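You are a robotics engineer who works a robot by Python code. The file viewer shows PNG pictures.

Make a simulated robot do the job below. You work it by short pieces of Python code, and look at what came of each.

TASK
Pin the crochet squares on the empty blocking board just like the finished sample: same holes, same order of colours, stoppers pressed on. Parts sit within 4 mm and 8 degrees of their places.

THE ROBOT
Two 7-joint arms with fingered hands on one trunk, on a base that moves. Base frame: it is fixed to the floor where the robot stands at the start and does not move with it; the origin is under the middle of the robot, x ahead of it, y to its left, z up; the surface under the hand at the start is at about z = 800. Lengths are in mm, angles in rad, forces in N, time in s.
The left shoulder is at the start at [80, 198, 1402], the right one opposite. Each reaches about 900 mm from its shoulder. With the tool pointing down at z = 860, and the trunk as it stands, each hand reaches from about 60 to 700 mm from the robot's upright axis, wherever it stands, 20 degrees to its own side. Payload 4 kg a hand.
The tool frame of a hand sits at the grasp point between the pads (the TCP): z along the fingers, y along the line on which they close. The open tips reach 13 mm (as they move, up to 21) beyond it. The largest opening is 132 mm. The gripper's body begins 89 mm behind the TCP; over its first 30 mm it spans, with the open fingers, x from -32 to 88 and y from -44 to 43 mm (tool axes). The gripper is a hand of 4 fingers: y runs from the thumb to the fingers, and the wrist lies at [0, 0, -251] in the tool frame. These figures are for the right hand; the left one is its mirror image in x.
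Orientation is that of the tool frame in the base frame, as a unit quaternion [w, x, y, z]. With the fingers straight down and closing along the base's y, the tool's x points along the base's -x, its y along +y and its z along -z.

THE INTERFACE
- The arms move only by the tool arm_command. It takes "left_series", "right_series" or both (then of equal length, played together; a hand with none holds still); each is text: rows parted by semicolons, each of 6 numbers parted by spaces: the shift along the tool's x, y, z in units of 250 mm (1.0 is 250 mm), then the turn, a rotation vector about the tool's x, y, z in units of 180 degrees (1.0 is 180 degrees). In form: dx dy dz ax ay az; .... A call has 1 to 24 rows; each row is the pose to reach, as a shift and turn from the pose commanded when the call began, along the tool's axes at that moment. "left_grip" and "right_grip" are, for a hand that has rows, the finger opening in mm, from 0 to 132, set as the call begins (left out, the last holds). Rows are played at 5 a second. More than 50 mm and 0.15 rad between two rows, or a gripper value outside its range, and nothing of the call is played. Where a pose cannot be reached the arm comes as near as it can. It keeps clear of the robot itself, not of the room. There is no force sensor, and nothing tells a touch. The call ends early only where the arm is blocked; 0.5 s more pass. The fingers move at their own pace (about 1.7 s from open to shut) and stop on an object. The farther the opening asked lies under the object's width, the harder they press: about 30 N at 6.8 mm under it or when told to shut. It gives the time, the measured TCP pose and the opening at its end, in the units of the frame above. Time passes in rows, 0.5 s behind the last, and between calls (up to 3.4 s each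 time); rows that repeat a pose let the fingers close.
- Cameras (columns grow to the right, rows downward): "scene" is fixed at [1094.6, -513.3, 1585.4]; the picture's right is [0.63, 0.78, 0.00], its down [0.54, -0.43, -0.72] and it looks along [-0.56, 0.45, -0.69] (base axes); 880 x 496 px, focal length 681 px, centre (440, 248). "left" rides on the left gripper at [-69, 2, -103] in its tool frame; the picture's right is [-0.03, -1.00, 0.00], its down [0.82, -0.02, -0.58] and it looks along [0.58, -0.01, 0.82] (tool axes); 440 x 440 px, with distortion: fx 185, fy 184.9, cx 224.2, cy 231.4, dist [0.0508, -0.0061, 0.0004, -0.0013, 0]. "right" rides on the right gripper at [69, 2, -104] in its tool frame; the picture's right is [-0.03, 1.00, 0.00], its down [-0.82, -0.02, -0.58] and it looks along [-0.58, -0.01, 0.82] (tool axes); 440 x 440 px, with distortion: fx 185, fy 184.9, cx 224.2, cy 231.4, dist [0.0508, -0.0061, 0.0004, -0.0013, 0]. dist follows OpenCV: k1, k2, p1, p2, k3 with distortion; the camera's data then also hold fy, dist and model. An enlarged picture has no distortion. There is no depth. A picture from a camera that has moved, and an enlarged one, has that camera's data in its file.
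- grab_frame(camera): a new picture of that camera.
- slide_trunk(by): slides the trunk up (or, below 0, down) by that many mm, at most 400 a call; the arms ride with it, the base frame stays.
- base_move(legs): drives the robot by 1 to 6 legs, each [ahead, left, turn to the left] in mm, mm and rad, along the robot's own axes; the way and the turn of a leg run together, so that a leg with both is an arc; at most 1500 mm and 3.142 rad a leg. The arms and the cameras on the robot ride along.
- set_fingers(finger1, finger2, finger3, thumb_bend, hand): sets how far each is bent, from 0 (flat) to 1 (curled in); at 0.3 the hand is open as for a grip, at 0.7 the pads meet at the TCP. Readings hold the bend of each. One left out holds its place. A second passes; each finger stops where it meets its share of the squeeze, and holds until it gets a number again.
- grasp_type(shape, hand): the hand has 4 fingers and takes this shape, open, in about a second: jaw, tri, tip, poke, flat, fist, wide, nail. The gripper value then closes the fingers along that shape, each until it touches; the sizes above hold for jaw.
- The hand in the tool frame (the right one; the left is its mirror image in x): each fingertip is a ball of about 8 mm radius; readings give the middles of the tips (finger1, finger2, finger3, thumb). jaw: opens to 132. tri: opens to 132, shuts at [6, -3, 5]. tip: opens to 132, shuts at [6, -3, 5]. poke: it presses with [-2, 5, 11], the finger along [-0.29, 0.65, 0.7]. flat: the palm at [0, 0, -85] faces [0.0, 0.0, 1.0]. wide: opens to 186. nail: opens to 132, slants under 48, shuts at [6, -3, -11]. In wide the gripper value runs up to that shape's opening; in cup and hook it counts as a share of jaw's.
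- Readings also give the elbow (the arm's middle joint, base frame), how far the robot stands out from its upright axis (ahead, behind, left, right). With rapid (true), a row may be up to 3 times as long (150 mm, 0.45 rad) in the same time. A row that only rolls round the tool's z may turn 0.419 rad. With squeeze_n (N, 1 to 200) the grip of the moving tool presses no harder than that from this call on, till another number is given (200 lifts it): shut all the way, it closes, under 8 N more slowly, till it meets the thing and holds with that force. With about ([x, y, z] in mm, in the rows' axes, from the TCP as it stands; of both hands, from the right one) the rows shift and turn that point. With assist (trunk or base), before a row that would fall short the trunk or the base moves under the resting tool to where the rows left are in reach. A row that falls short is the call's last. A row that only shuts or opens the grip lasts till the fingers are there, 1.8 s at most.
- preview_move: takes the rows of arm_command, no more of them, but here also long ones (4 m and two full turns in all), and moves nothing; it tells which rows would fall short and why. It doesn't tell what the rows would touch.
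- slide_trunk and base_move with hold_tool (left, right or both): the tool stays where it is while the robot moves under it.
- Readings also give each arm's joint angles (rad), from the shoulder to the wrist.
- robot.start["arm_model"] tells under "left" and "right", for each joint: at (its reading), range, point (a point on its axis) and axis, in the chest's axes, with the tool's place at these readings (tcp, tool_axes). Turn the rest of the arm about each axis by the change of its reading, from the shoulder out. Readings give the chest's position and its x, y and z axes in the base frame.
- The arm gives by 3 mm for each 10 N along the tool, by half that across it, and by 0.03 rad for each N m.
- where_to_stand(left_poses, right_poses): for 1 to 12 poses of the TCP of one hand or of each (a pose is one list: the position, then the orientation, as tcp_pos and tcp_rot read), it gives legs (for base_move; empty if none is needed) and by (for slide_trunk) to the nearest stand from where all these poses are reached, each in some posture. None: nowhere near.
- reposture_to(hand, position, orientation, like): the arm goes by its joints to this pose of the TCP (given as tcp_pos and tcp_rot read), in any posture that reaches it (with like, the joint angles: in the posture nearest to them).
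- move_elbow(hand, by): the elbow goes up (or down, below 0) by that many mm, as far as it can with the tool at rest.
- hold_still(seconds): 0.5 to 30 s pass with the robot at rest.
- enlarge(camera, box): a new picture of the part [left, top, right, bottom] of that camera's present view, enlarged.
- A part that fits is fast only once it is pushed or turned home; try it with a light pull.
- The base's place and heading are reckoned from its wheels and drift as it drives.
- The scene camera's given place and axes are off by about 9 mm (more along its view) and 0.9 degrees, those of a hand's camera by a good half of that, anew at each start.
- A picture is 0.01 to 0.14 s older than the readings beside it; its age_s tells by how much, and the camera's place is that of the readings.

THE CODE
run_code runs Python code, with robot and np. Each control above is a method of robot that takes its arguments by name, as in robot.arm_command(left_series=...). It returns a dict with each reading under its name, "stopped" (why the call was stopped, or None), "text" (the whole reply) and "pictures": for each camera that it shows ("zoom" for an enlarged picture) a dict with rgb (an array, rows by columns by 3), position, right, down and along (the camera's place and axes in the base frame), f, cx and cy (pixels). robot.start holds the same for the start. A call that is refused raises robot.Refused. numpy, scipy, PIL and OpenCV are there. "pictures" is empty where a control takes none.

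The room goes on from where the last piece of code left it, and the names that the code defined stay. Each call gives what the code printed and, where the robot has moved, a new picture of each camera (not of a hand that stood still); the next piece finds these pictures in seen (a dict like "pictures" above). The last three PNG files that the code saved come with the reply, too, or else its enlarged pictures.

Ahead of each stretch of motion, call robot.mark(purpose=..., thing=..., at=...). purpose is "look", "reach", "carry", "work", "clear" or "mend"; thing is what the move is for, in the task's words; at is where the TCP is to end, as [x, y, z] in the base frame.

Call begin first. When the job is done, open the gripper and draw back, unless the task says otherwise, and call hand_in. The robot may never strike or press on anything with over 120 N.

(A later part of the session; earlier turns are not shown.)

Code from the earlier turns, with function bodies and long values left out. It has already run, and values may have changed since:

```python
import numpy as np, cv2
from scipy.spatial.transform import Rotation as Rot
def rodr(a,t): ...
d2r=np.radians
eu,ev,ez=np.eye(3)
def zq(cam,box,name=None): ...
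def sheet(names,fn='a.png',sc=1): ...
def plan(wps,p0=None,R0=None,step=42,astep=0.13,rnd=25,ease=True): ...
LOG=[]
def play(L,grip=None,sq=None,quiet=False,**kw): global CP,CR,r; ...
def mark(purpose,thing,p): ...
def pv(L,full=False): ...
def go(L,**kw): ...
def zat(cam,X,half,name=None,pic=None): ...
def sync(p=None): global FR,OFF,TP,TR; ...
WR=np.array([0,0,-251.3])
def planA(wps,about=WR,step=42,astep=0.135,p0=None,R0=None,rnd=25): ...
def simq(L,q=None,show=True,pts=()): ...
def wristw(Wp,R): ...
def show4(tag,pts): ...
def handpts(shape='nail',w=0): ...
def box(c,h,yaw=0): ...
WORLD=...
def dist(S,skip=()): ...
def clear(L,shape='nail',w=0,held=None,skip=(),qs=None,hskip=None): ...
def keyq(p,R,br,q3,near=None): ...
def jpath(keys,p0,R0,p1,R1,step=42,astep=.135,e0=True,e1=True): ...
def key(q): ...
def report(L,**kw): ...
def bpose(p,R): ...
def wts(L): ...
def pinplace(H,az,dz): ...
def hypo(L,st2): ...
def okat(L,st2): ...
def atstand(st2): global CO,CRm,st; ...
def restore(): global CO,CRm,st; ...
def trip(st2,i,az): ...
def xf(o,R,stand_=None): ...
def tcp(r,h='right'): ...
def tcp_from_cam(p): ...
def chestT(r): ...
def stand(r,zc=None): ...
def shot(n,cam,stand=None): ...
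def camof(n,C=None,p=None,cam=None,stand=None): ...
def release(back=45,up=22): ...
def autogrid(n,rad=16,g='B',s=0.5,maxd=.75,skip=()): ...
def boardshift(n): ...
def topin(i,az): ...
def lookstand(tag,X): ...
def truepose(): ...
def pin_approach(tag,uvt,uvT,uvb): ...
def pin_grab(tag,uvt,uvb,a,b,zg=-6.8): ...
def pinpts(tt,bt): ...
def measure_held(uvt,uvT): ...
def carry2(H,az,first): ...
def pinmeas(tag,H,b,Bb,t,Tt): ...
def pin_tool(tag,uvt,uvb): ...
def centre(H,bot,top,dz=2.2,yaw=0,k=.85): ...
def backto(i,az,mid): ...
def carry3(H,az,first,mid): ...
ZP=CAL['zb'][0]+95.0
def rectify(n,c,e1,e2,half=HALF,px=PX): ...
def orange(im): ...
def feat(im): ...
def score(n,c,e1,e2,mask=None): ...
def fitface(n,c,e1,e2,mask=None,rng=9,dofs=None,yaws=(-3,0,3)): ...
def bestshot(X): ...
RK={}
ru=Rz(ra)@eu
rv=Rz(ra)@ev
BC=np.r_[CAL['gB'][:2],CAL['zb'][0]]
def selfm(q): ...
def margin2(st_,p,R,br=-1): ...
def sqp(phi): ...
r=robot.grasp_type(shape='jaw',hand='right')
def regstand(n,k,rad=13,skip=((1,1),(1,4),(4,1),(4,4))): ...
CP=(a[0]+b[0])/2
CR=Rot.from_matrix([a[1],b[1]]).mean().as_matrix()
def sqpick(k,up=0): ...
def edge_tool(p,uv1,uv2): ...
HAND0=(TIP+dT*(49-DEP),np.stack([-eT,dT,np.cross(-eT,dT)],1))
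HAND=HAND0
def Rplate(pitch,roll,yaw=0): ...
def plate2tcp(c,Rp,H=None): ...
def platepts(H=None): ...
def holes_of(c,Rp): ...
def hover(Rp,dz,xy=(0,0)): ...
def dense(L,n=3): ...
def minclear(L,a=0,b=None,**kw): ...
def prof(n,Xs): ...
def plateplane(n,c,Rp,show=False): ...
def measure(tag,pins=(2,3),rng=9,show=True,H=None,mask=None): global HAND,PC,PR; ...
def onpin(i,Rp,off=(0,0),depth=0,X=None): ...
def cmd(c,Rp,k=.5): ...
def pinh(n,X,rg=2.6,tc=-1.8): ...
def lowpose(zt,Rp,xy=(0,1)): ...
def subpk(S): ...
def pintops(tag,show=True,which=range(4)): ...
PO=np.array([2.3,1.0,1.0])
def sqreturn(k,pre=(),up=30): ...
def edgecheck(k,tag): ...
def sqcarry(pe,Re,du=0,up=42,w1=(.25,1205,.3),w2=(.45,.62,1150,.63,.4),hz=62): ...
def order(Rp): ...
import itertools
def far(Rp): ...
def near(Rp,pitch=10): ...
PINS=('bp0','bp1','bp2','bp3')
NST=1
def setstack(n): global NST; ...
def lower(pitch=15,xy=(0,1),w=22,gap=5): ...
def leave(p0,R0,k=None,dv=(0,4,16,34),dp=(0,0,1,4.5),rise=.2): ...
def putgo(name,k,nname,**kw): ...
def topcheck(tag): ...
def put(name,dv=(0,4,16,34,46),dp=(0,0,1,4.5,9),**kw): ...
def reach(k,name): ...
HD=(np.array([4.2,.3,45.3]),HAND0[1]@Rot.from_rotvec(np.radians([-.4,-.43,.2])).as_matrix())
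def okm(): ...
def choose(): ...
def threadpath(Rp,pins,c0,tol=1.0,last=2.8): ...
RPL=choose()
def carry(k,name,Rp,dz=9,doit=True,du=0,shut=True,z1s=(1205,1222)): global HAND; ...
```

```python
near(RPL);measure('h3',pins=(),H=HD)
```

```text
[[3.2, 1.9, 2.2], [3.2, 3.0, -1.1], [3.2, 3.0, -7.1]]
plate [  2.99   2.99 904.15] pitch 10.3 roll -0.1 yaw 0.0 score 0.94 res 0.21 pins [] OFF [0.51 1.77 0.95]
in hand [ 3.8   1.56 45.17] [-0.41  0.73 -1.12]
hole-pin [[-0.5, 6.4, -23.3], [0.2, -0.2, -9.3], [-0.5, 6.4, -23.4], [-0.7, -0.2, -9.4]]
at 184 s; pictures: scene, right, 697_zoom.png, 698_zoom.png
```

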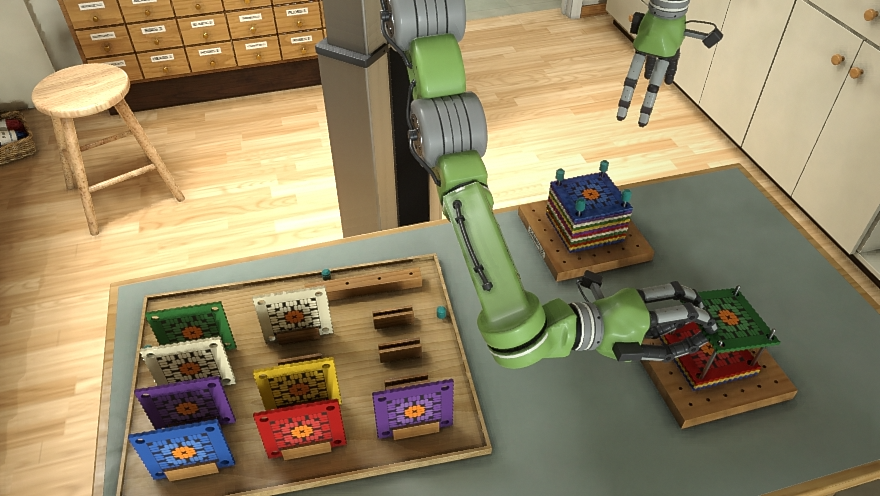

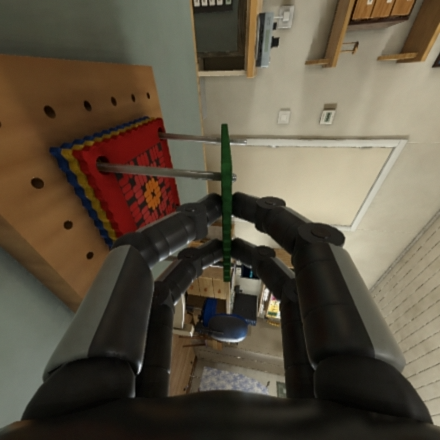

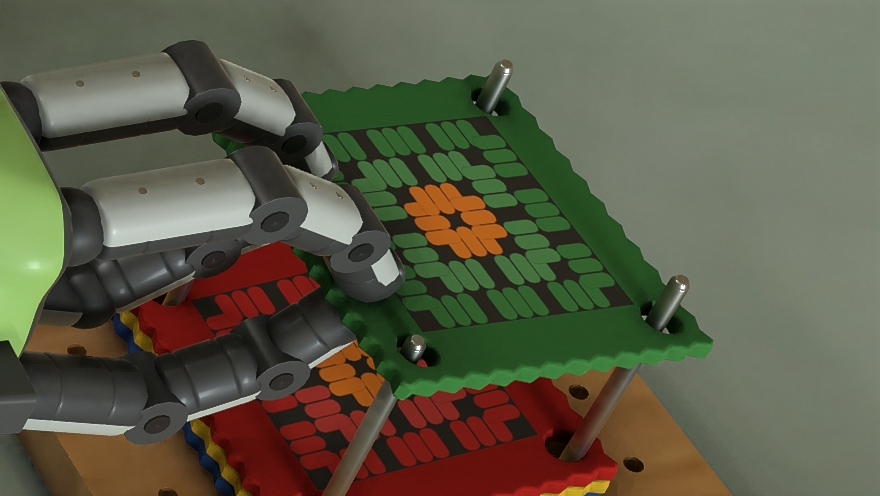

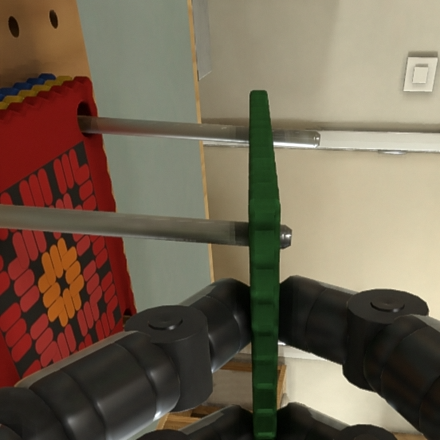

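```python
def lower(pitch=15,xy=(0,1),w=22,gap=5,pg=1.5):
    Rp=Rplate(pitch,0)
    for zt in np.arange(876,935,.5):
        pl,Rl=lowpose(zt,Rp,xy);edge=(pl+Rl@(HAND[0]+HAND[1]@[0,49,-3]))[2]
        if clear([(pl,Rl)],shape='jaw',w=w,skip=PINS+tuple(RK))[0][0]>=gap and edge>=BC[2]+6*NST+pg: break
    print('far edge over the stack %.1f'%(edge-BC[2]-6*NST))
    return plan([(pl,Rl)],step=13)
put('green square');sheet(['d1s'])
```

```text
far edge over the stack 16.6
down to [759.73 420.27 882.5 ] (11, 'mystack')
(5, 'mystack')
top square 4 off [-1.1 -1.2] yaw 0.1 score 0.89
pin tops [([0.7, -4.5], 0.95), ([3.2, 3.9], 0.97), ([1.6, -4.4], 0.97), ([1.6, 3.4], 0.93)]
at 188 s; pictures: scene, right, pins.png, a.png
```

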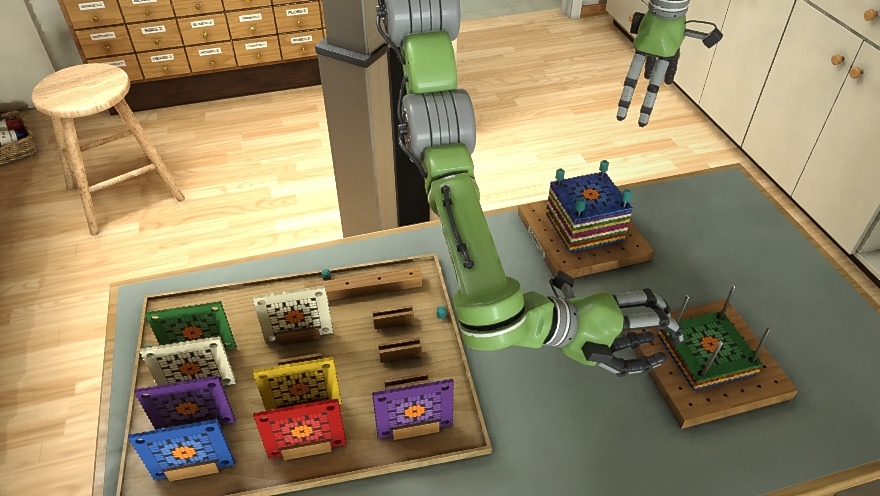

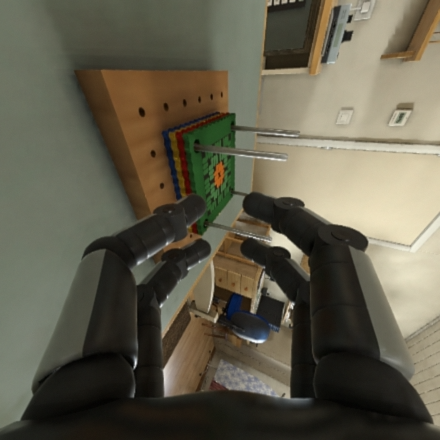

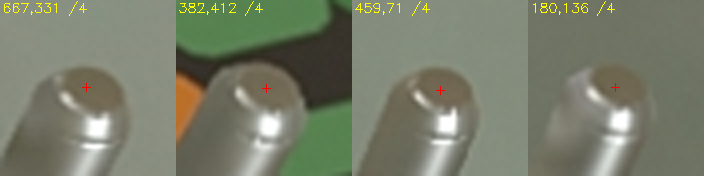

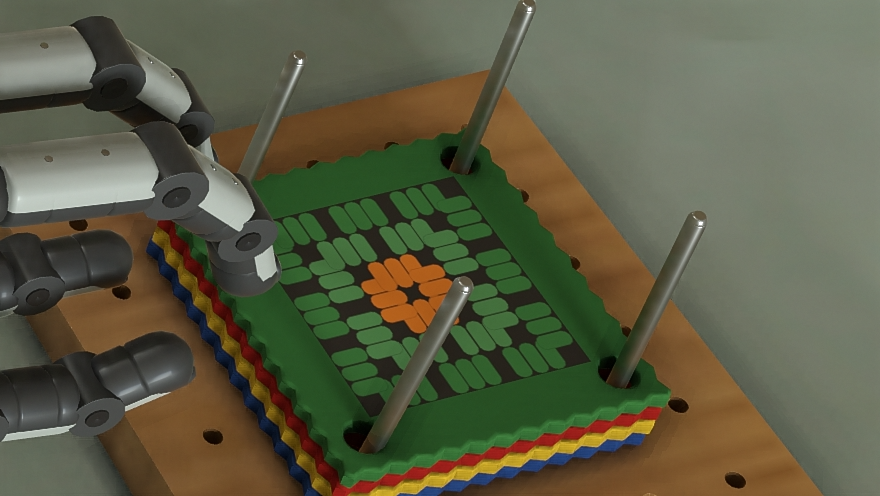

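```python
zat('scene',[469,407,865],42,'smp')
x=reach('w2','white square')
```

```text
(15, 'w2') 18
square off the middle: at grip 2.0, tilt 0.1 0.2 deg, res 0.11 tool y is [ 1.   -0.07  0.  ] OFF [-1.48 -1.89  0.01]
at 192 s; pictures: scene, right, 707_zoom.png, 711_zoom.png
```

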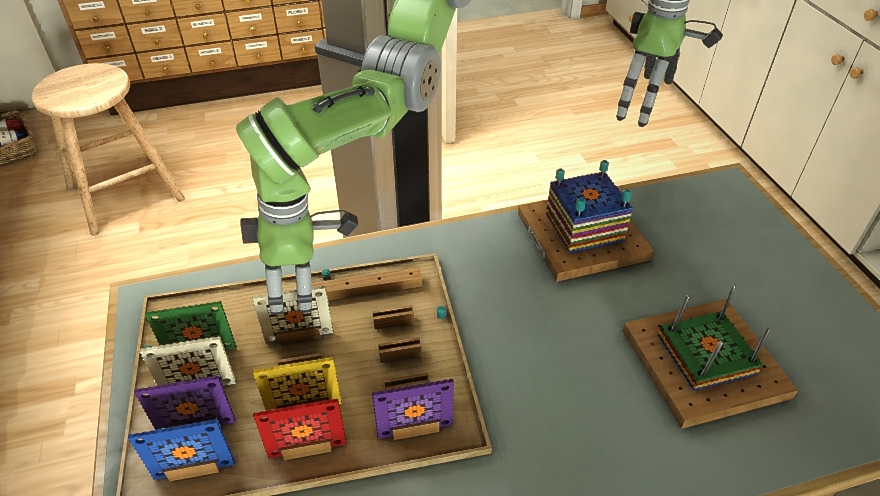

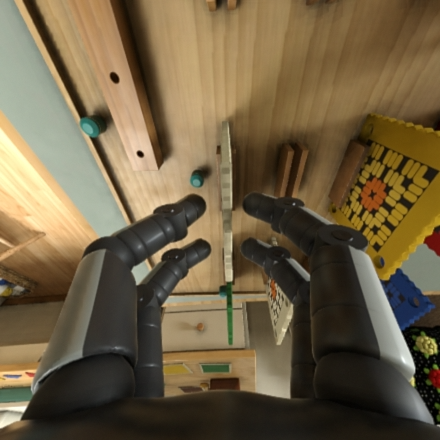

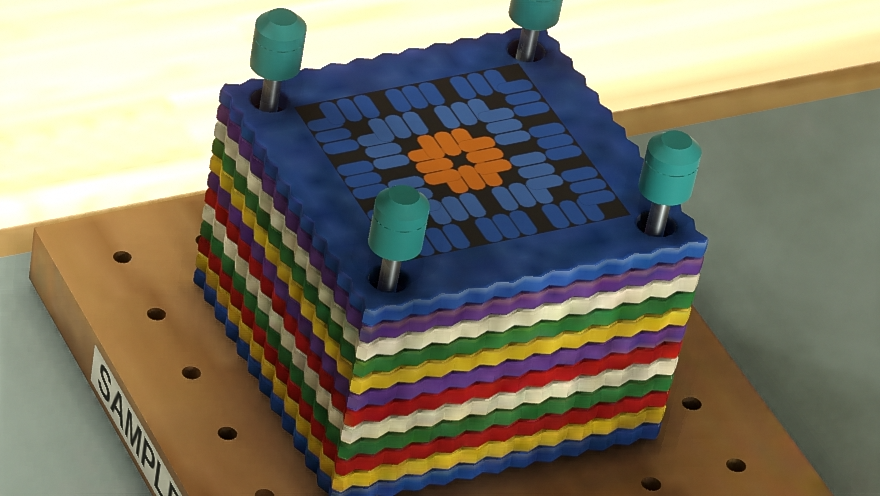

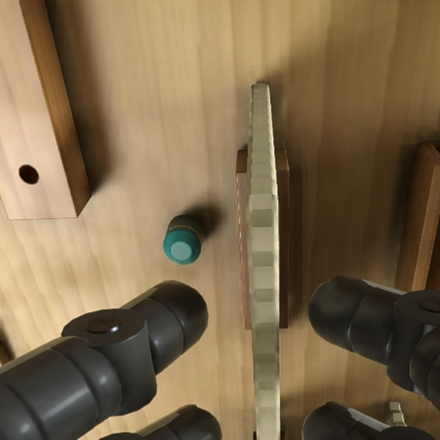

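```python
zq('right',[63,96,123,156],'stB2');shot('stB2','right');zq('right',[167,148,227,208],'stC2');shot('stC2','right');zq('right',[194,262,254,322],'stD2');shot('stD2','right')
for k_ in RK: WORLD['slot'+k_]=box([*RK[k_][:2],816],[10,25,12],0)
RPL=choose();print(RPL.round(2))
if carry('w2','white square',RPL,dz=8):
    measure('h1',H=HD);assert okm()
    far(RPL);measure('h2',pins=(3,),H=HD)
```

```text
[[ 1.   -0.   -0.  ]
 [ 0.    0.99  0.16]
 [ 0.   -0.16  0.99]]
(24, 'bp3', 16, 'slotw2') 19 (1222, 0.62, 1175, 0.45, 52) right hand would fall short: row 7 (row 7: joint 3, 6 at its end (1 is at the shoulder); short by 27.0 mm and 0.07 rad; another posture of the arm reaches the last pose; with assist the robot looks for a place from which the rows are in reach)
[ 1.48 -0.48  1.16  1.23  0.78 -2.34  0.22] [560. -83. 909.] wr [ 562.  -57. 1159.] az -94 pitch 84 (66, 'slotw2', -11, 'slotw2')
[ 1.48 -0.49  1.2   1.22  0.81 -2.38  0.25] [560. -83. 922.] wr [ 562.  -57. 1172.] az -94 pitch 84 (68, 'g1', -1, 'slotw2')
[ 1.48 -0.51  1.26  1.21  0.85 -2.44  0.29] [560. -83. 938.] wr [ 562.  -57. 1188.] az -94 pitch 84 (72, 'g1', 15, 'slotw2')
[ 1.45 -0.57  1.36  1.17  0.98 -2.51  0.39] [562. -53. 942.] wr [ 563.  -47. 1194.] az -94 pitch 89 (91, 'y2', 16, 'slotw2')
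[ 1.41 -0.69  1.52  1.09  1.17 -2.61  0.55] [566.  -3. 954.] wr [ 564.  -31. 1204.] az 86 pitch 84 (98, 'y2', 35, 'tray')
[ 1.37 -0.77  1.63  1.05  1.39 -2.71  0.73] [571.  46. 968.] wr [ 567.  -15. 1211.] az 86 pitch 76 (118, 'y2', 35, 'slotg3')
[ 1.31 -0.78  1.63  1.07  1.64 -2.82  0.94] [581.  94. 980.] wr [ 574.    3. 1214.] az 85 pitch 69 (133, 'slotg3', 49, 'slotg3')
[ 1.26 -0.75  1.58  1.1   1.71 -2.77  0.87] [599. 130. 987.] wr [ 583.   17. 1211.] az 82 pitch 63 (142, 'slotg3', 65, 'stA')
[ 1.2  -0.69  1.49  1.13  1.76 -2.7   0.77] [618. 167. 992.] wr [ 596.   33. 1203.] az 81 pitch 57 (142, 'p3', 80, 'tray')
[ 1.14 -0.62  1.4   1.15  1.8  -2.62  0.67] [634. 204. 997.] wr [ 611.   49. 1194.] az 81 pitch 52 (155, 'p3', 97, 'table')
[ 1.09 -0.55  1.31  1.16  1.84 -2.53  0.54] [ 647.  239. 1001.] wr [ 626.   65. 1182.] az 83 pitch 46 (162, 'stack', 107, 'table')
[ 1.03 -0.47  1.22  1.16  1.87 -2.46  0.4 ] [ 657.  271. 1004.] wr [ 641.   80. 1166.] az 85 pitch 40 (151, 'stack', 97, 'bp3')
[ 0.99 -0.37  1.06  1.19  1.83 -2.29  0.18] [ 681.  298. 1002.] wr [ 656.   94. 1147.] az 83 pitch 35 (140, 'bp3', 59, 'bp3')
[ 0.94 -0.28  0.93  1.19  1.8  -2.13 -0.06] [702. 323. 997.] wr [ 672.  108. 1122.] az 82 pitch 30 (113, 'bp3', 32, 'bp3')
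[ 0.91 -0.19  0.81  1.15  1.81 -2.   -0.3 ] [721. 347. 990.] wr [ 688.  120. 1095.] az 82 pitch 25 (89, 'bp3', 33, 'bp3')
[ 0.87 -0.09  0.7   1.09  1.85 -1.91 -0.55] [736. 368. 985.] wr [ 704.  133. 1067.] az 82 pitch 19 (69, 'bp3', 33, 'bp1')
[ 0.84 -0.    0.6   1.02  1.91 -1.85 -0.78] [746. 387. 982.] wr [ 718.  145. 1042.] az 83 pitch 14 (53, 'bp3', 41, 'bp0')
[ 0.81  0.1   0.48  0.92  1.95 -1.78 -1.03] [756. 406. 959.] wr [ 729.  160. 1004.] az 84 pitch 10 (24, 'bp3', 20, 'bp0')
[ 0.79  0.17  0.4   0.84  1.97 -1.74 -1.19] [760. 415. 941.] wr [733. 168. 979.] az 84 pitch 9 (12, 'bp3', 7, 'bp2')
at 192 s; pictures: scene, 713_zoom.png, 714_zoom.png, 715_zoom.png
```

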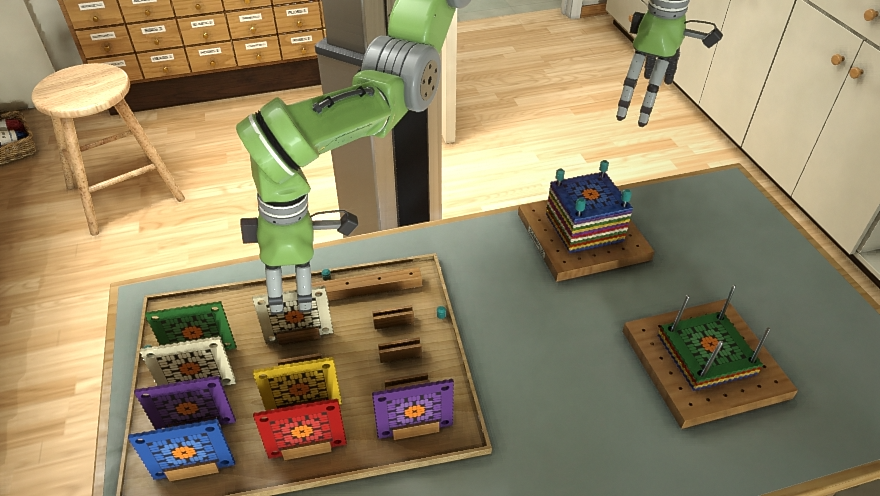

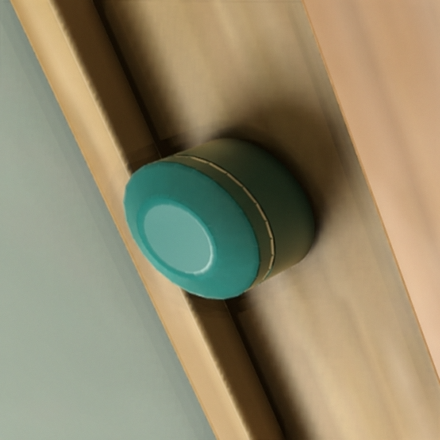

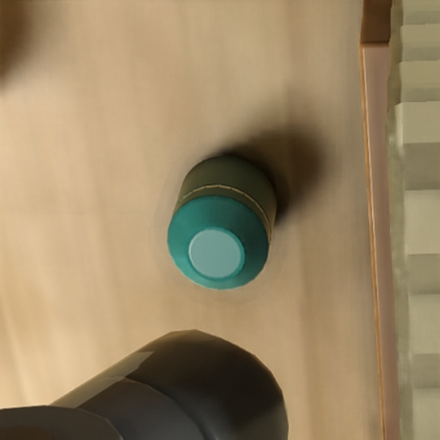

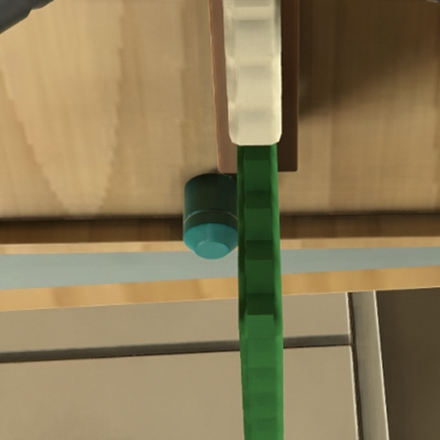

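```python
def sqcarry(pe,Re,du=0,up=42,w1=(.25,1205,.3),w2=(.45,.62,1150,.63,.4),hz=62,ua=0):
    p0,R0=CP,CR
    def mid(sw,ro):
        Rs=rodr(ru,d2r(90*sw))@R0;Rfull=rodr(ru,d2r(90))@R0;return Rs@Rot.from_rotvec(Rot.from_matrix(Rfull.T@Re).as_rotvec()*ro).as_matrix()
    D0=[(p0+[0,0,z],R0) for z in (7,20,36)]
    W0=p0+R0@WR;We=pe+Re@WR;W=[]
    if du: W+=[(p0+[0,0,up+22]+ru*du+rv*12,R0,20)]
    A=W0+ru*(du+ua*(We[0]-W0[0]));A=A+rv*(w1[0]*(We[1]-W0[1]));A[2]=w1[1]
    W+=[(*wristw(A,mid(w1[2],0)),40),(*wristw([A[0]+w2[0]*(We[0]-A[0]),W0[1]+w2[1]*(We[1]-W0[1]),w2[2]],mid(w2[3],w2[4])),60)]
    W+=[(*wristw(We+[-8,-18,hz],mid(.96,.93)),25),(pe,Re)]
    return D0+planA(W,p0=D0[-1][0],step=52,astep=.17)
def carry(k,name,Rp,dz=9,doit=True,du=0,shut=True,z1s=(1180,1200),uas=(0,.2),f1s=(.25,),s1s=(.3,)):
    global HAND
    HAND=HD;WORLD.pop(k,None);i=order(Rp)[0]
    pe,Re=plate2tcp(onpin(i,Rp,depth=-dz),Rp);C=[]
    for z1,ua,f1,s1,f2,z2,ro,hz in itertools.product(z1s,uas,f1s,s1s,(.5,.62),(1150,1172),(.58,),(52,64)):
        L=sqcarry(pe,Re,du=du,w1=(f1,z1,s1),w2=(.45,max(f2,f1+.2),z2,.64,ro),hz=hz,ua=ua);c=minclear(L,3,len(L)-1,shape='jaw',w=6,held=platepts(),skip=('slot'+k,))
        P=np.array([p for p,R in L]);ln=np.linalg.norm(np.diff(P,axis=0),axis=1).sum()
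        q=np.array(simq(L,show=False));lim=max(0,np.abs(q[:,5]).max()-2.72)
        C.append((min(c[0]+4,c[2],19)*-100+len(L)*10+ln*.1+lim*8000,L,c,(z1,ua,f1,s1,f2,z2,ro,hz,round(np.abs(q[:,5]).max(),2))))
    C.sort(key=lambda x:x[0])
    for _,L,c,par in C[:6]:
        t=pv(L)
        if 'every row' in t: break
    print(c,len(L),par,t)
    if doit and c[0]>=12 and c[2]>=14 and 'every row' in t:
        if shut:
            mark('reach',name,CP);play([(CP,CR)]*2,grip=0,sq=20,quiet=True);w=r['right_gripper_width'];print('grip',w);assert w<7
        mark('carry',name,L[-1][0]);play(L,rapid=True,quiet=True);return True
    report(L,shape='jaw',w=6,held=platepts());return False
if carry('w2','white square',RPL,dz=8):
    measure('h1',H=HD);assert okm()
    far(RPL);measure('h2',pins=(3,),H=HD)
```

```text
(24, 'bp3', 20, 'bp0') 19 (1200, 0.2, 0.25, 0.3, 0.5, 1150, 0.58, 52, np.float64(2.59)) every row is in reach
grip 3.2
plate [ -0.53  -3.32 938.66] pitch 7.5 roll -0.5 yaw -0.2 score 0.98 res 1.26 pins [[-1.49, -1.05], [-1.68, -1.35]] OFF [-0.91  0.02  1.3 ]
in hand [ 4.69  2.98 45.08] [ 1.01 -0.66  0.  ]
hole-pin [[-1.0, 0.3, 13.4], [-4.0, -7.5, 23.6], [-1.9, 0.6, 12.7], [-2.4, -6.6, 22.9]]
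[[0.9, -3.5, 11.1], [0.9, -3.5, 5.1]]
plate [  0.01  -3.85 922.68] pitch 9.3 roll 0.3 yaw 0.1 score 0.98 res 0.68 pins [[0.1, -0.95]] OFF [-1.83  0.55  1.85]
in hand [ 4.1   1.6  44.46] [ 0.73 -0.4   0.21]
hole-pin [[-0.8, -0.3, -4.3], [-3.2, -7.7, 8.3], [-1.7, -0.5, -3.9], [-1.6, -7.3, 8.7]]
at 199 s; pictures: scene, right, 730_zoom.png, 734_zoom.png, 735_zoom.png
```

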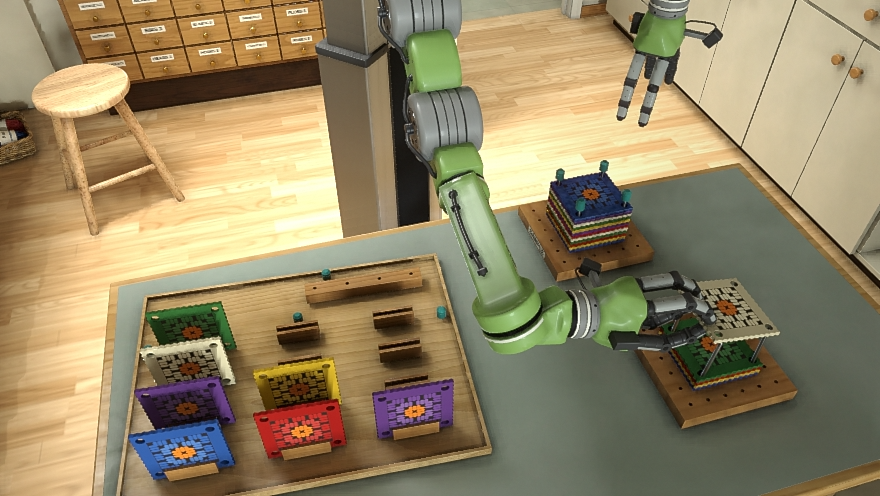

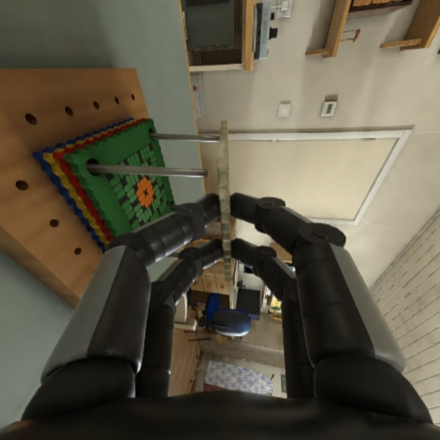

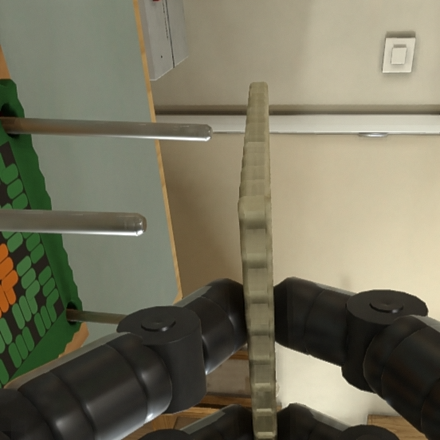

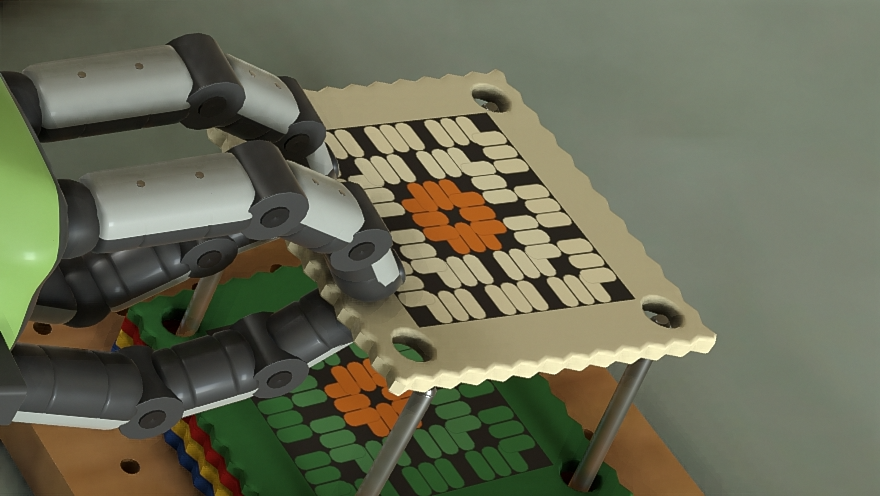

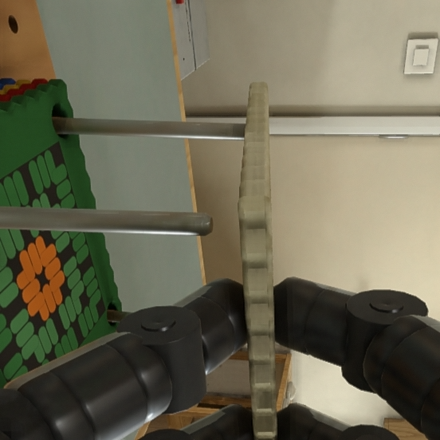

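```python
def nearput(name,**kw):
    H0=HAND;near(RPL);measure('h3',pins=(),H=HD);d=np.degrees(Rot.from_matrix(H0[1].T@HAND[1]).as_rotvec())
    print('change in hand',d);sheet(['h3s'],'thr.png')
    assert np.abs(d).max()<.9 and OFF[2]<3 and (holes_of(PC,PR)[:,2]-ZP).max()<-6
    put(name,**kw);sheet(['d1s'])
nearput('white square')
```

```text
[[2.0, 2.3, 1.7], [2.3, 3.4, -1.1], [2.3, 3.4, -7.1]]
plate [  1.36   5.19 902.37] pitch 9.9 roll 0.3 yaw 0.3 score 0.98 res 1.89 pins [] OFF [-0.18  1.02 -1.05]
in hand [ 5.2   1.74 46.21] [ 0.63 -0.19  0.4 ]
hole-pin [[0.4, 8.8, -25.1], [-1.7, 1.5, -11.6], [-0.4, 8.3, -24.7], [-0.1, 1.7, -11.2]]
change in hand [-0.1   0.21  0.19]
far edge over the stack 14.4
down to [759.97 419.51 887.5 ] (10, 'mystack')
(5, 'mystack')
top square 5 off [-0.  -1.8] yaw -0.6 score 0.96
pin tops [([3.5, -4.6], 0.91), ([3.5, -1.7], 0.94), ([3.7, -4.6], 0.96), ([3.9, 3.2], 0.95)]
at 203 s; pictures: scene, right, thr.png, pins.png, a.png
```

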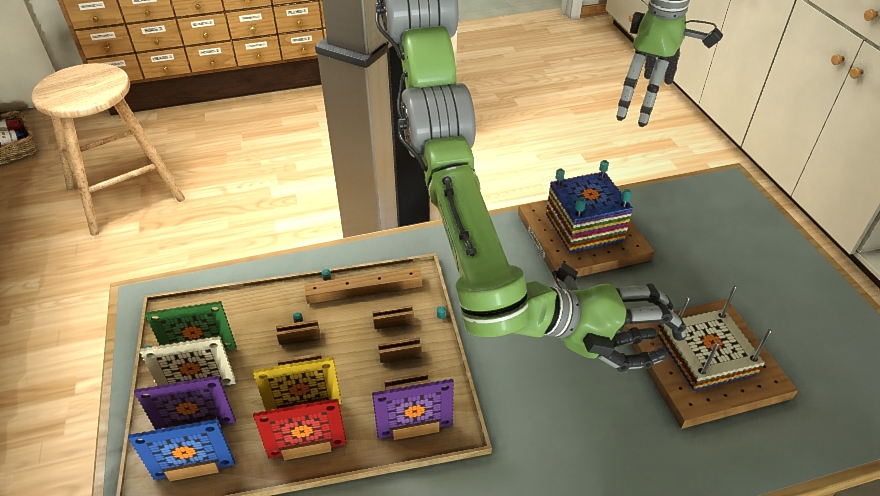

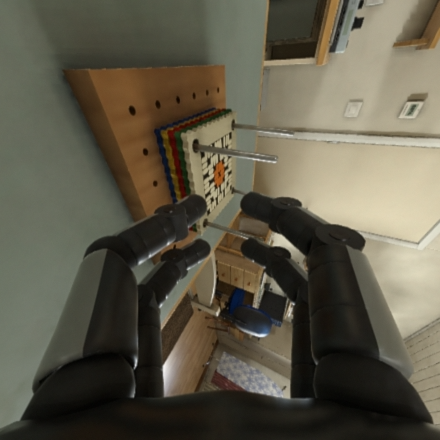

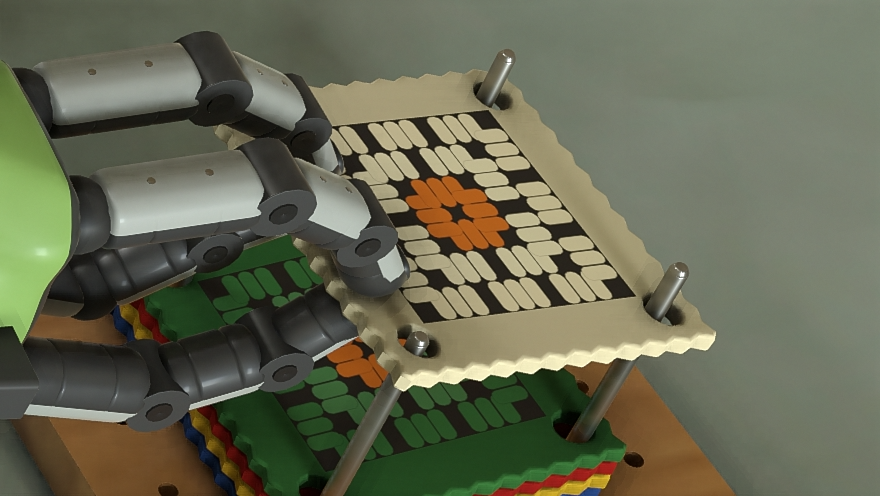

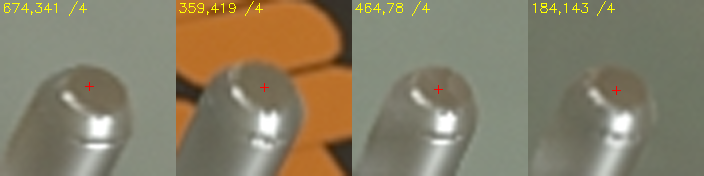

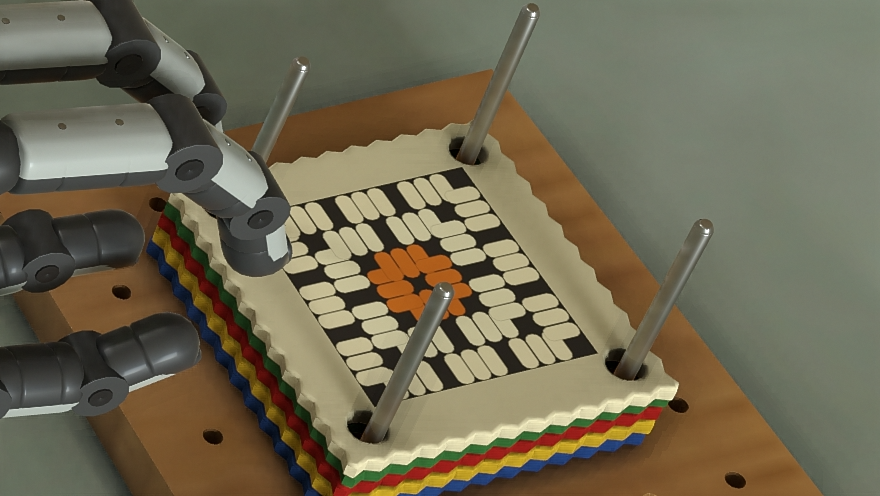

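```python
def sqreturn(k,pre=(),up=30,zf=(.5,1.06),ff=(.2,.72),ss=(.66,.25)):
    p0,R0=(pre[-1] if pre else (CP,CR));pe,Re=sqpick(k,up);pe=pe+PO
    def mid(sw,ro):
        Rs=rodr(ru,d2r(90*sw))@Re;Rfull=rodr(ru,d2r(90))@Re;return Rs@Rot.from_rotvec(Rot.from_matrix(Rfull.T@R0).as_rotvec()*ro).as_matrix()
    W0=p0+R0@WR;We=pe+Re@WR;W=[]
    for f,z_,sw,ro in zip(ff,zf,ss,(.62,.1)):
        w=W0+(We-W0)*f;w[2]=W0[2]+(We[2]-W0[2])*z_;W.append((*wristw(w,mid(sw,ro)),60))
    L=planA(W+[(pe,Re)],p0=p0,R0=R0,step=52,astep=.17)
    return list(pre)+L+[(pe-ez*d,Re) for d in (10,22,up)]
def reach(k,name):
    C=[]
    for z1,z2,f2 in itertools.product((.5,.62),(1.0,1.06,1.12),(.6,.72)):
        L=sqreturn(k,zf=(z1,z2),ff=(.2,f2));c=minclear(L,1,len(L)-3,shape='jaw',w=22,skip=(k,));c2=minclear(L,1,len(L)-3,shape='jaw',w=22)
        q=np.array(simq(L,show=False));P=np.array([p for p,R in L]);ln=np.linalg.norm(np.diff(P,axis=0),axis=1).sum()
        C.append((-100*min(c[0]-5,c2[0],14)+len(L)*10+ln*.1+8000*max(0,np.abs(q[:,5]).max()-2.72),L,c,c2))
    C.sort(key=lambda x:x[0]);_,L,c,c2=C[0];print(c,c2,len(L));assert c[0]>=14 and c2[0]>=8
    mark('reach',name,L[-1][0]);go(L,rapid=True,quiet=True);return edgecheck(k,'e2')
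PO=np.array([2.8,1.0,1.0])
x=reach('r2','red square')
```

```text
(24, 'p3') (16, 'r2') 18
square off the middle: at grip -0.5, tilt -0.0 0.2 deg, res 0.16 tool y is [ 1.   -0.07  0.  ] OFF [-0.21 -0.46 -0.11]
at 207 s; pictures: scene, right, 752_zoom.png
```

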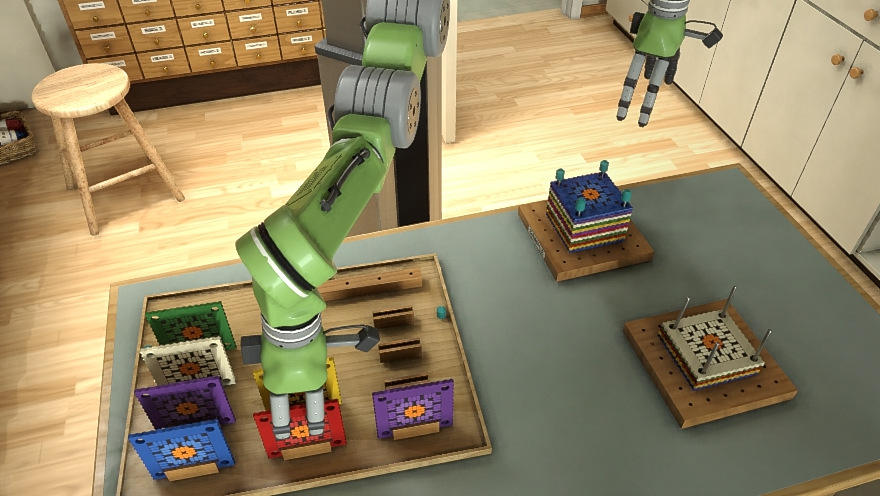

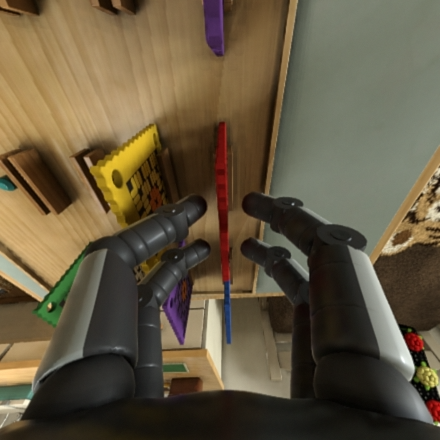

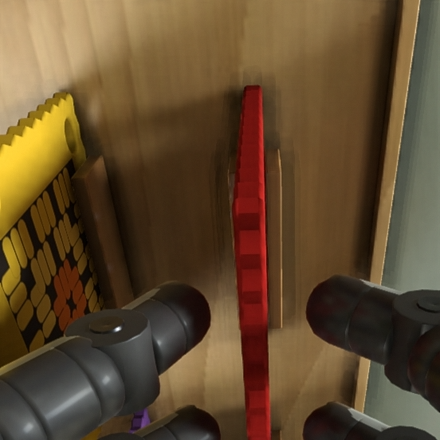

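```python
RPL=choose();print(RPL.round(2))
if carry('r2','red square',RPL,dz=8,du=-30,z1s=(1205,1220),uas=(0,),f1s=(.25,.32),s1s=(.3,.36)):
    measure('h1',H=HD);assert okm()
    far(RPL);measure('h2',pins=(3,),H=HD)
```

```text
[[ 1.   -0.    0.07]
 [-0.01  0.98  0.17]
 [-0.07 -0.17  0.98]]
(27, 'bp3', 18, 'p3') 20 (1205, 0, 0.32, 0.36, 0.5, 1172, 0.58, 52, np.float64(2.45)) every row is in reach
grip 0.5
plate [  6.    -4.58 937.91] pitch 10.5 roll 4.6 yaw -1.4 score 0.98 res 0.13 pins [[-0.96, -0.38], [-1.0, -0.48]] OFF [ 0.32 -1.73 -1.78]
in hand [ 2.41  2.11 45.35] [-0.92  0.49 -0.5 ]
hole-pin [[2.6, -2.2, 7.2], [1.6, -3.8, 21.4], [2.6, -0.1, 13.5], [1.6, -6.6, 27.7]]
[[3.8, -4.0, 14.4], [3.8, -4.0, 10.0], [3.8, -4.0, 4.2]]
plate [  3.51  -2.6  921.34] pitch 10.1 roll 4.1 yaw -0.9 score 0.98 res 0.23 pins [[-1.66, -0.95]] OFF [ 0.18  0.05 -1.43]
in hand [ 3.11  2.56 45.88] [-0.9   0.36 -0.53]
hole-pin [[-0.1, 0.2, -8.8], [-0.5, -1.5, 4.9], [-0.1, 1.6, -3.3], [-0.7, -5.0, 10.5]]
at 215 s; pictures: scene, right, 759_zoom.png, 763_zoom.png, 764_zoom.png
```

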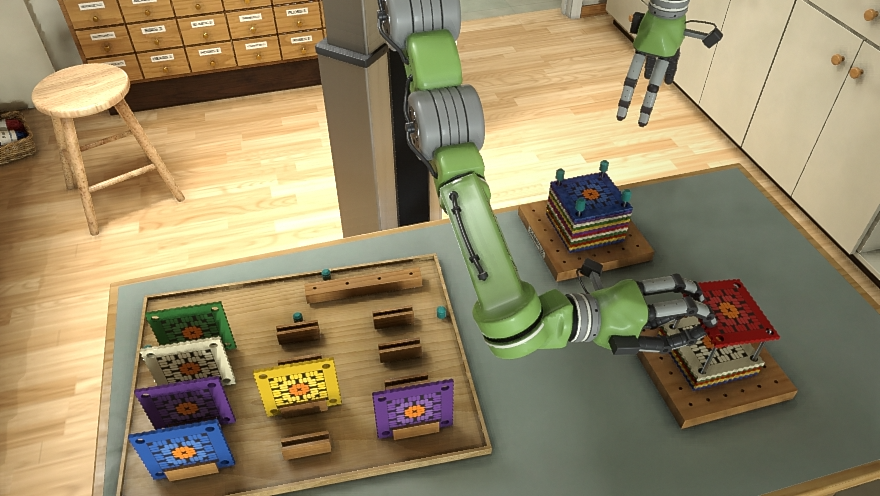

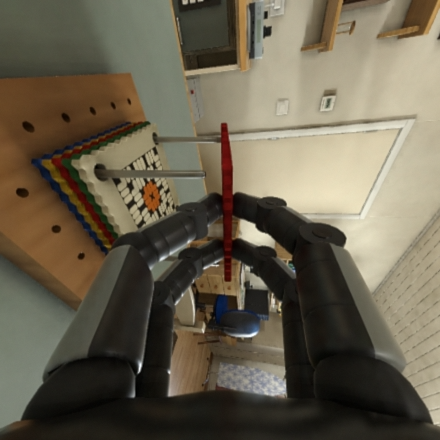

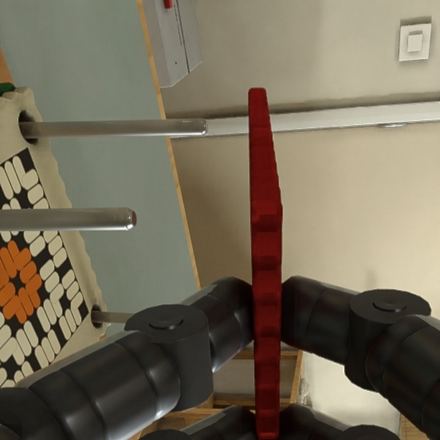

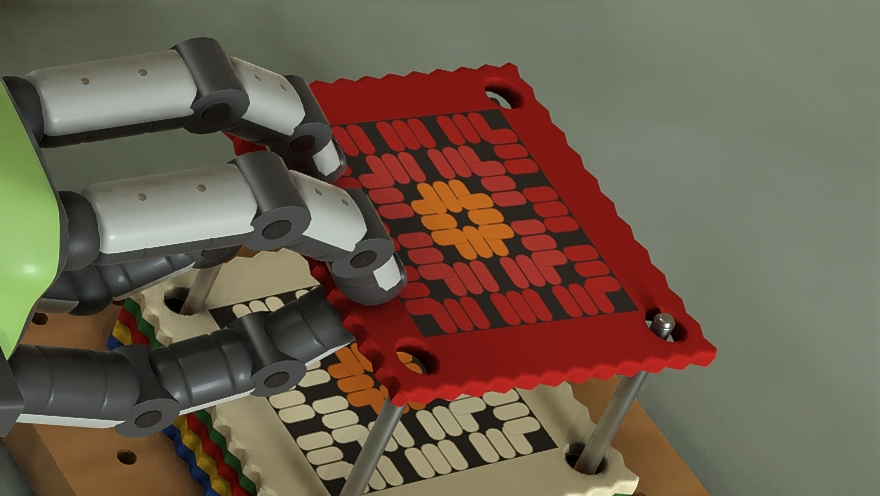

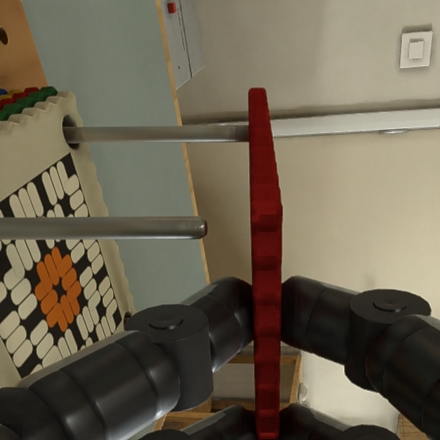

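```python
nearput('red square',gap=4)
```

```text
[[3.9, -0.3, 0.9], [3.9, -0.3, -3.5], [3.9, 1.6, -4.5], [3.9, 1.6, -9.3]]
plate [  2.82   0.79 905.43] pitch 9.9 roll 0.3 yaw 0.2 score 0.98 res 0.21 pins [] OFF [0.35 0.06 1.28]
in hand [ 3.37  1.75 45.51] [-0.9   0.45 -0.54]
hole-pin [[-0.8, 4.4, -22.0], [-0.6, 2.7, -8.6], [-1.0, 4.3, -21.6], [-0.9, -2.4, -8.2]]
change in hand [ 0.    0.09 -0.01]
far edge over the stack 15.9
down to [758.84 420.38 893.5 ] (10, 'mystack')
(4, 'mystack')
top square 6 off [ 0.6 -2. ] yaw -0.6 score 0.95
pin tops [([3.8, -4.6], 0.91), ([3.7, -0.9], 0.94), ([4.0, -4.6], 0.95), ([3.9, -0.7], 0.95)]
at 219 s; pictures: scene, right, thr.png, pins.png, a.png
```

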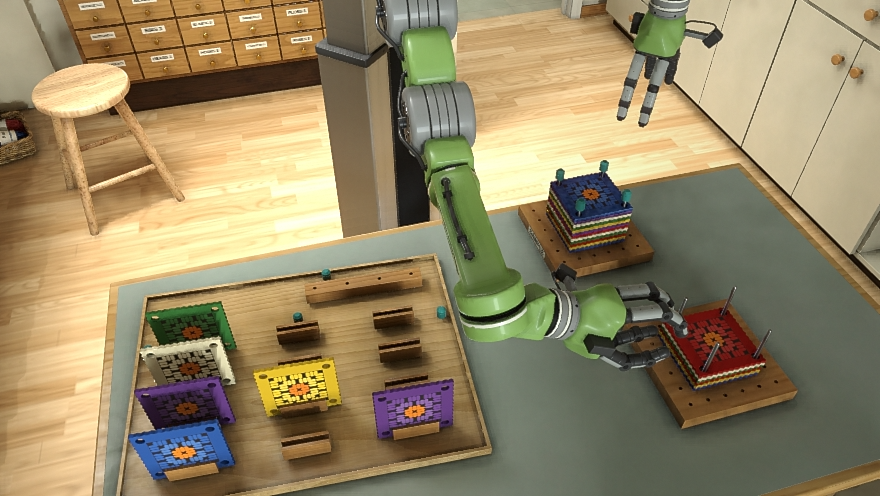

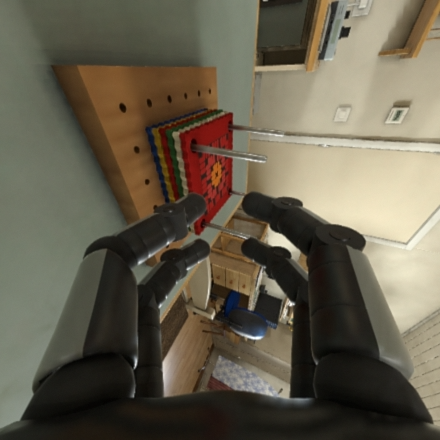

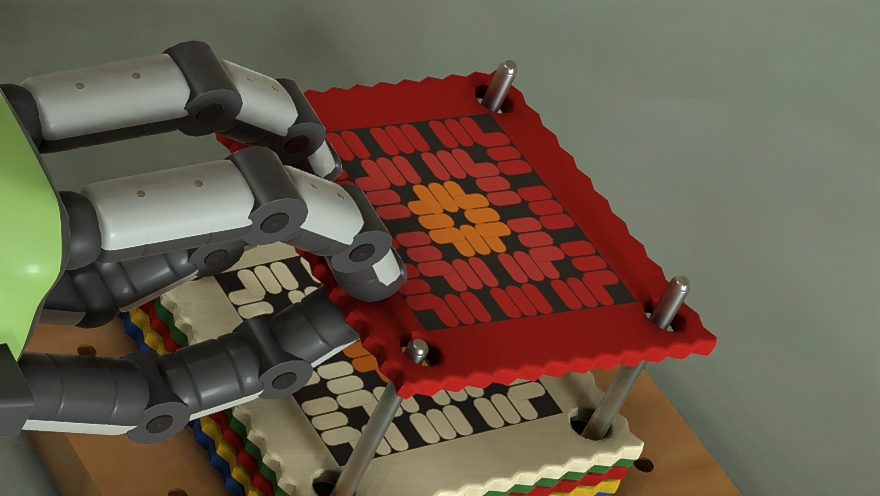

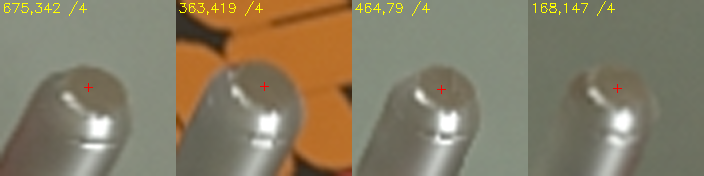

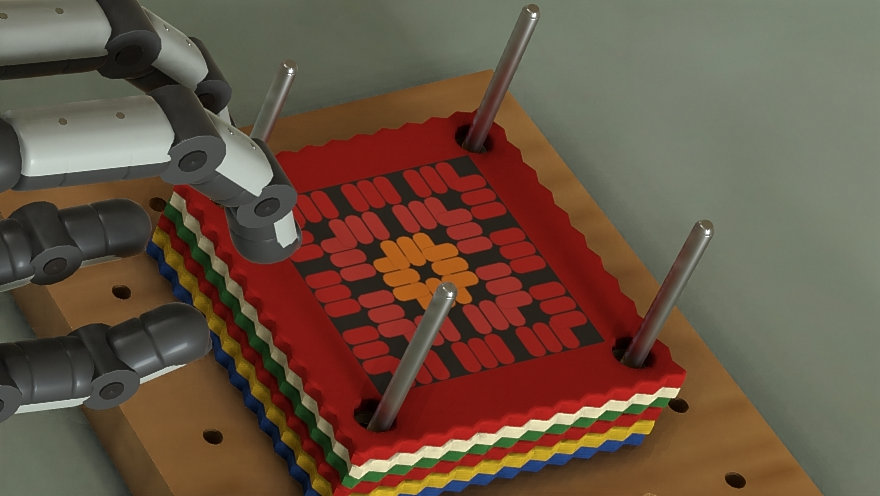

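```python
PO=np.array([2.4,1.0,1.0])
x=reach('p3','purple square')
```

```text
(42, 'bp3') (16, 'p3') 17
square off the middle: at grip 0.3, tilt 0.2 -0.0 deg, res 0.03 tool y is [ 1.   -0.07  0.  ] OFF [-1.71 -2.65 -1.69]
at 223 s; pictures: scene, right, 781_zoom.png
```

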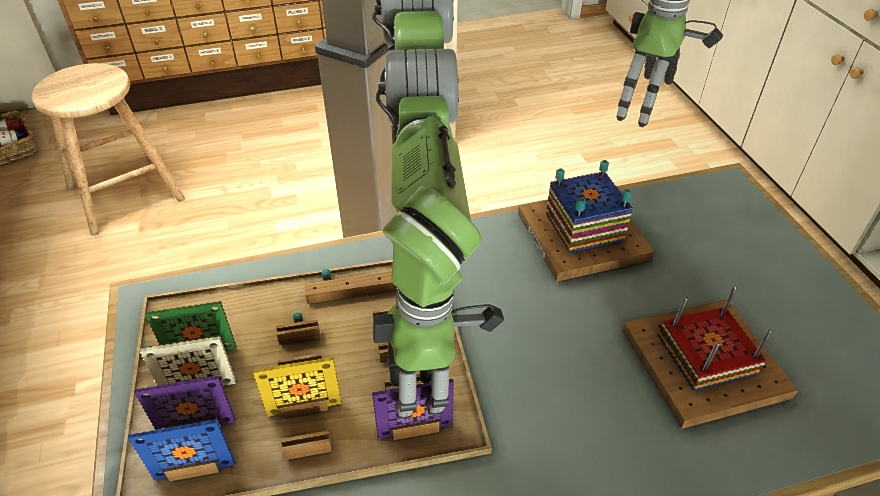

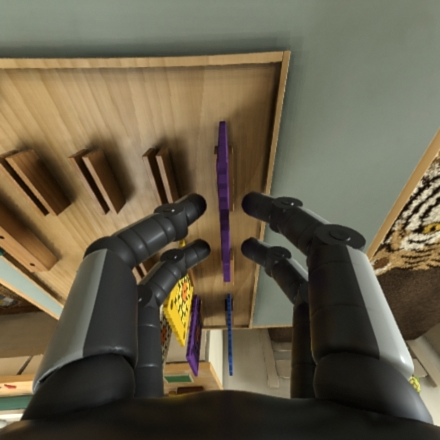

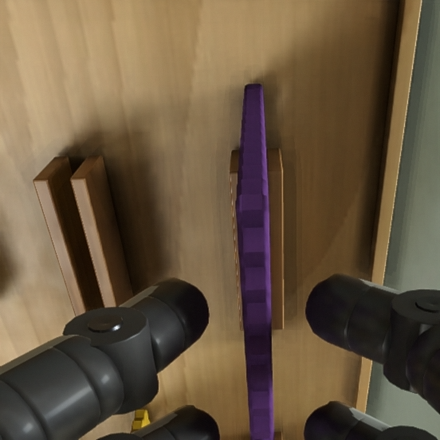

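```python
HD=(np.array([3.6,1.4,45.3]),HAND0[1]@Rot.from_rotvec(np.radians([-.3,-.1,-.3])).as_matrix())
RPL=choose();print(RPL.round(2))
if carry('p3','purple square',RPL,dz=8,uas=(0,)):
    measure('h1',H=HD);assert okm()
    far(RPL);measure('h2',pins=(3,),H=HD)
```

```text
[[ 1.   -0.   -0.  ]
 [ 0.    0.99  0.16]
 [ 0.   -0.16  0.99]]
(24, 'bp3', 20, 'bp1') 19 (1200, 0, 0.25, 0.3, 0.5, 1172, 0.58, 64, np.float64(2.23)) every row is in reach
grip 1.4
plate [  4.14  -6.02 936.21] pitch 9.6 roll 1.2 yaw -1.1 score 0.95 res 0.11 pins [[-0.94, -0.43], [-0.95, -0.98]] OFF [-0.12 -1.25  2.42]
in hand [ 3.28  0.27 44.37] [-1.09  1.19 -0.92]
hole-pin [[0.9, -3.3, 8.4], [-0.3, -5.9, 21.4], [0.7, -1.6, 10.0], [-0.4, -4.5, 23.0]]
[[3.9, -4.0, 11.1], [3.9, -4.0, 5.1]]
plate [  3.58  -3.81 923.55] pitch 8.9 roll -0.1 yaw -0.2 score 0.95 res 0.15 pins [[-1.33, -0.93]] OFF [-0.43 -0.61  1.66]
in hand [ 3.42  0.49 44.6 ] [-1.07  1.24 -0.97]
hole-pin [[0.0, -0.3, -2.9], [-0.3, -3.1, 9.1], [-0.2, 0.1, -3.1], [-0.5, -2.9, 9.0]]
at 230 s; pictures: scene, right, 788_zoom.png, 792_zoom.png, 793_zoom.png
```

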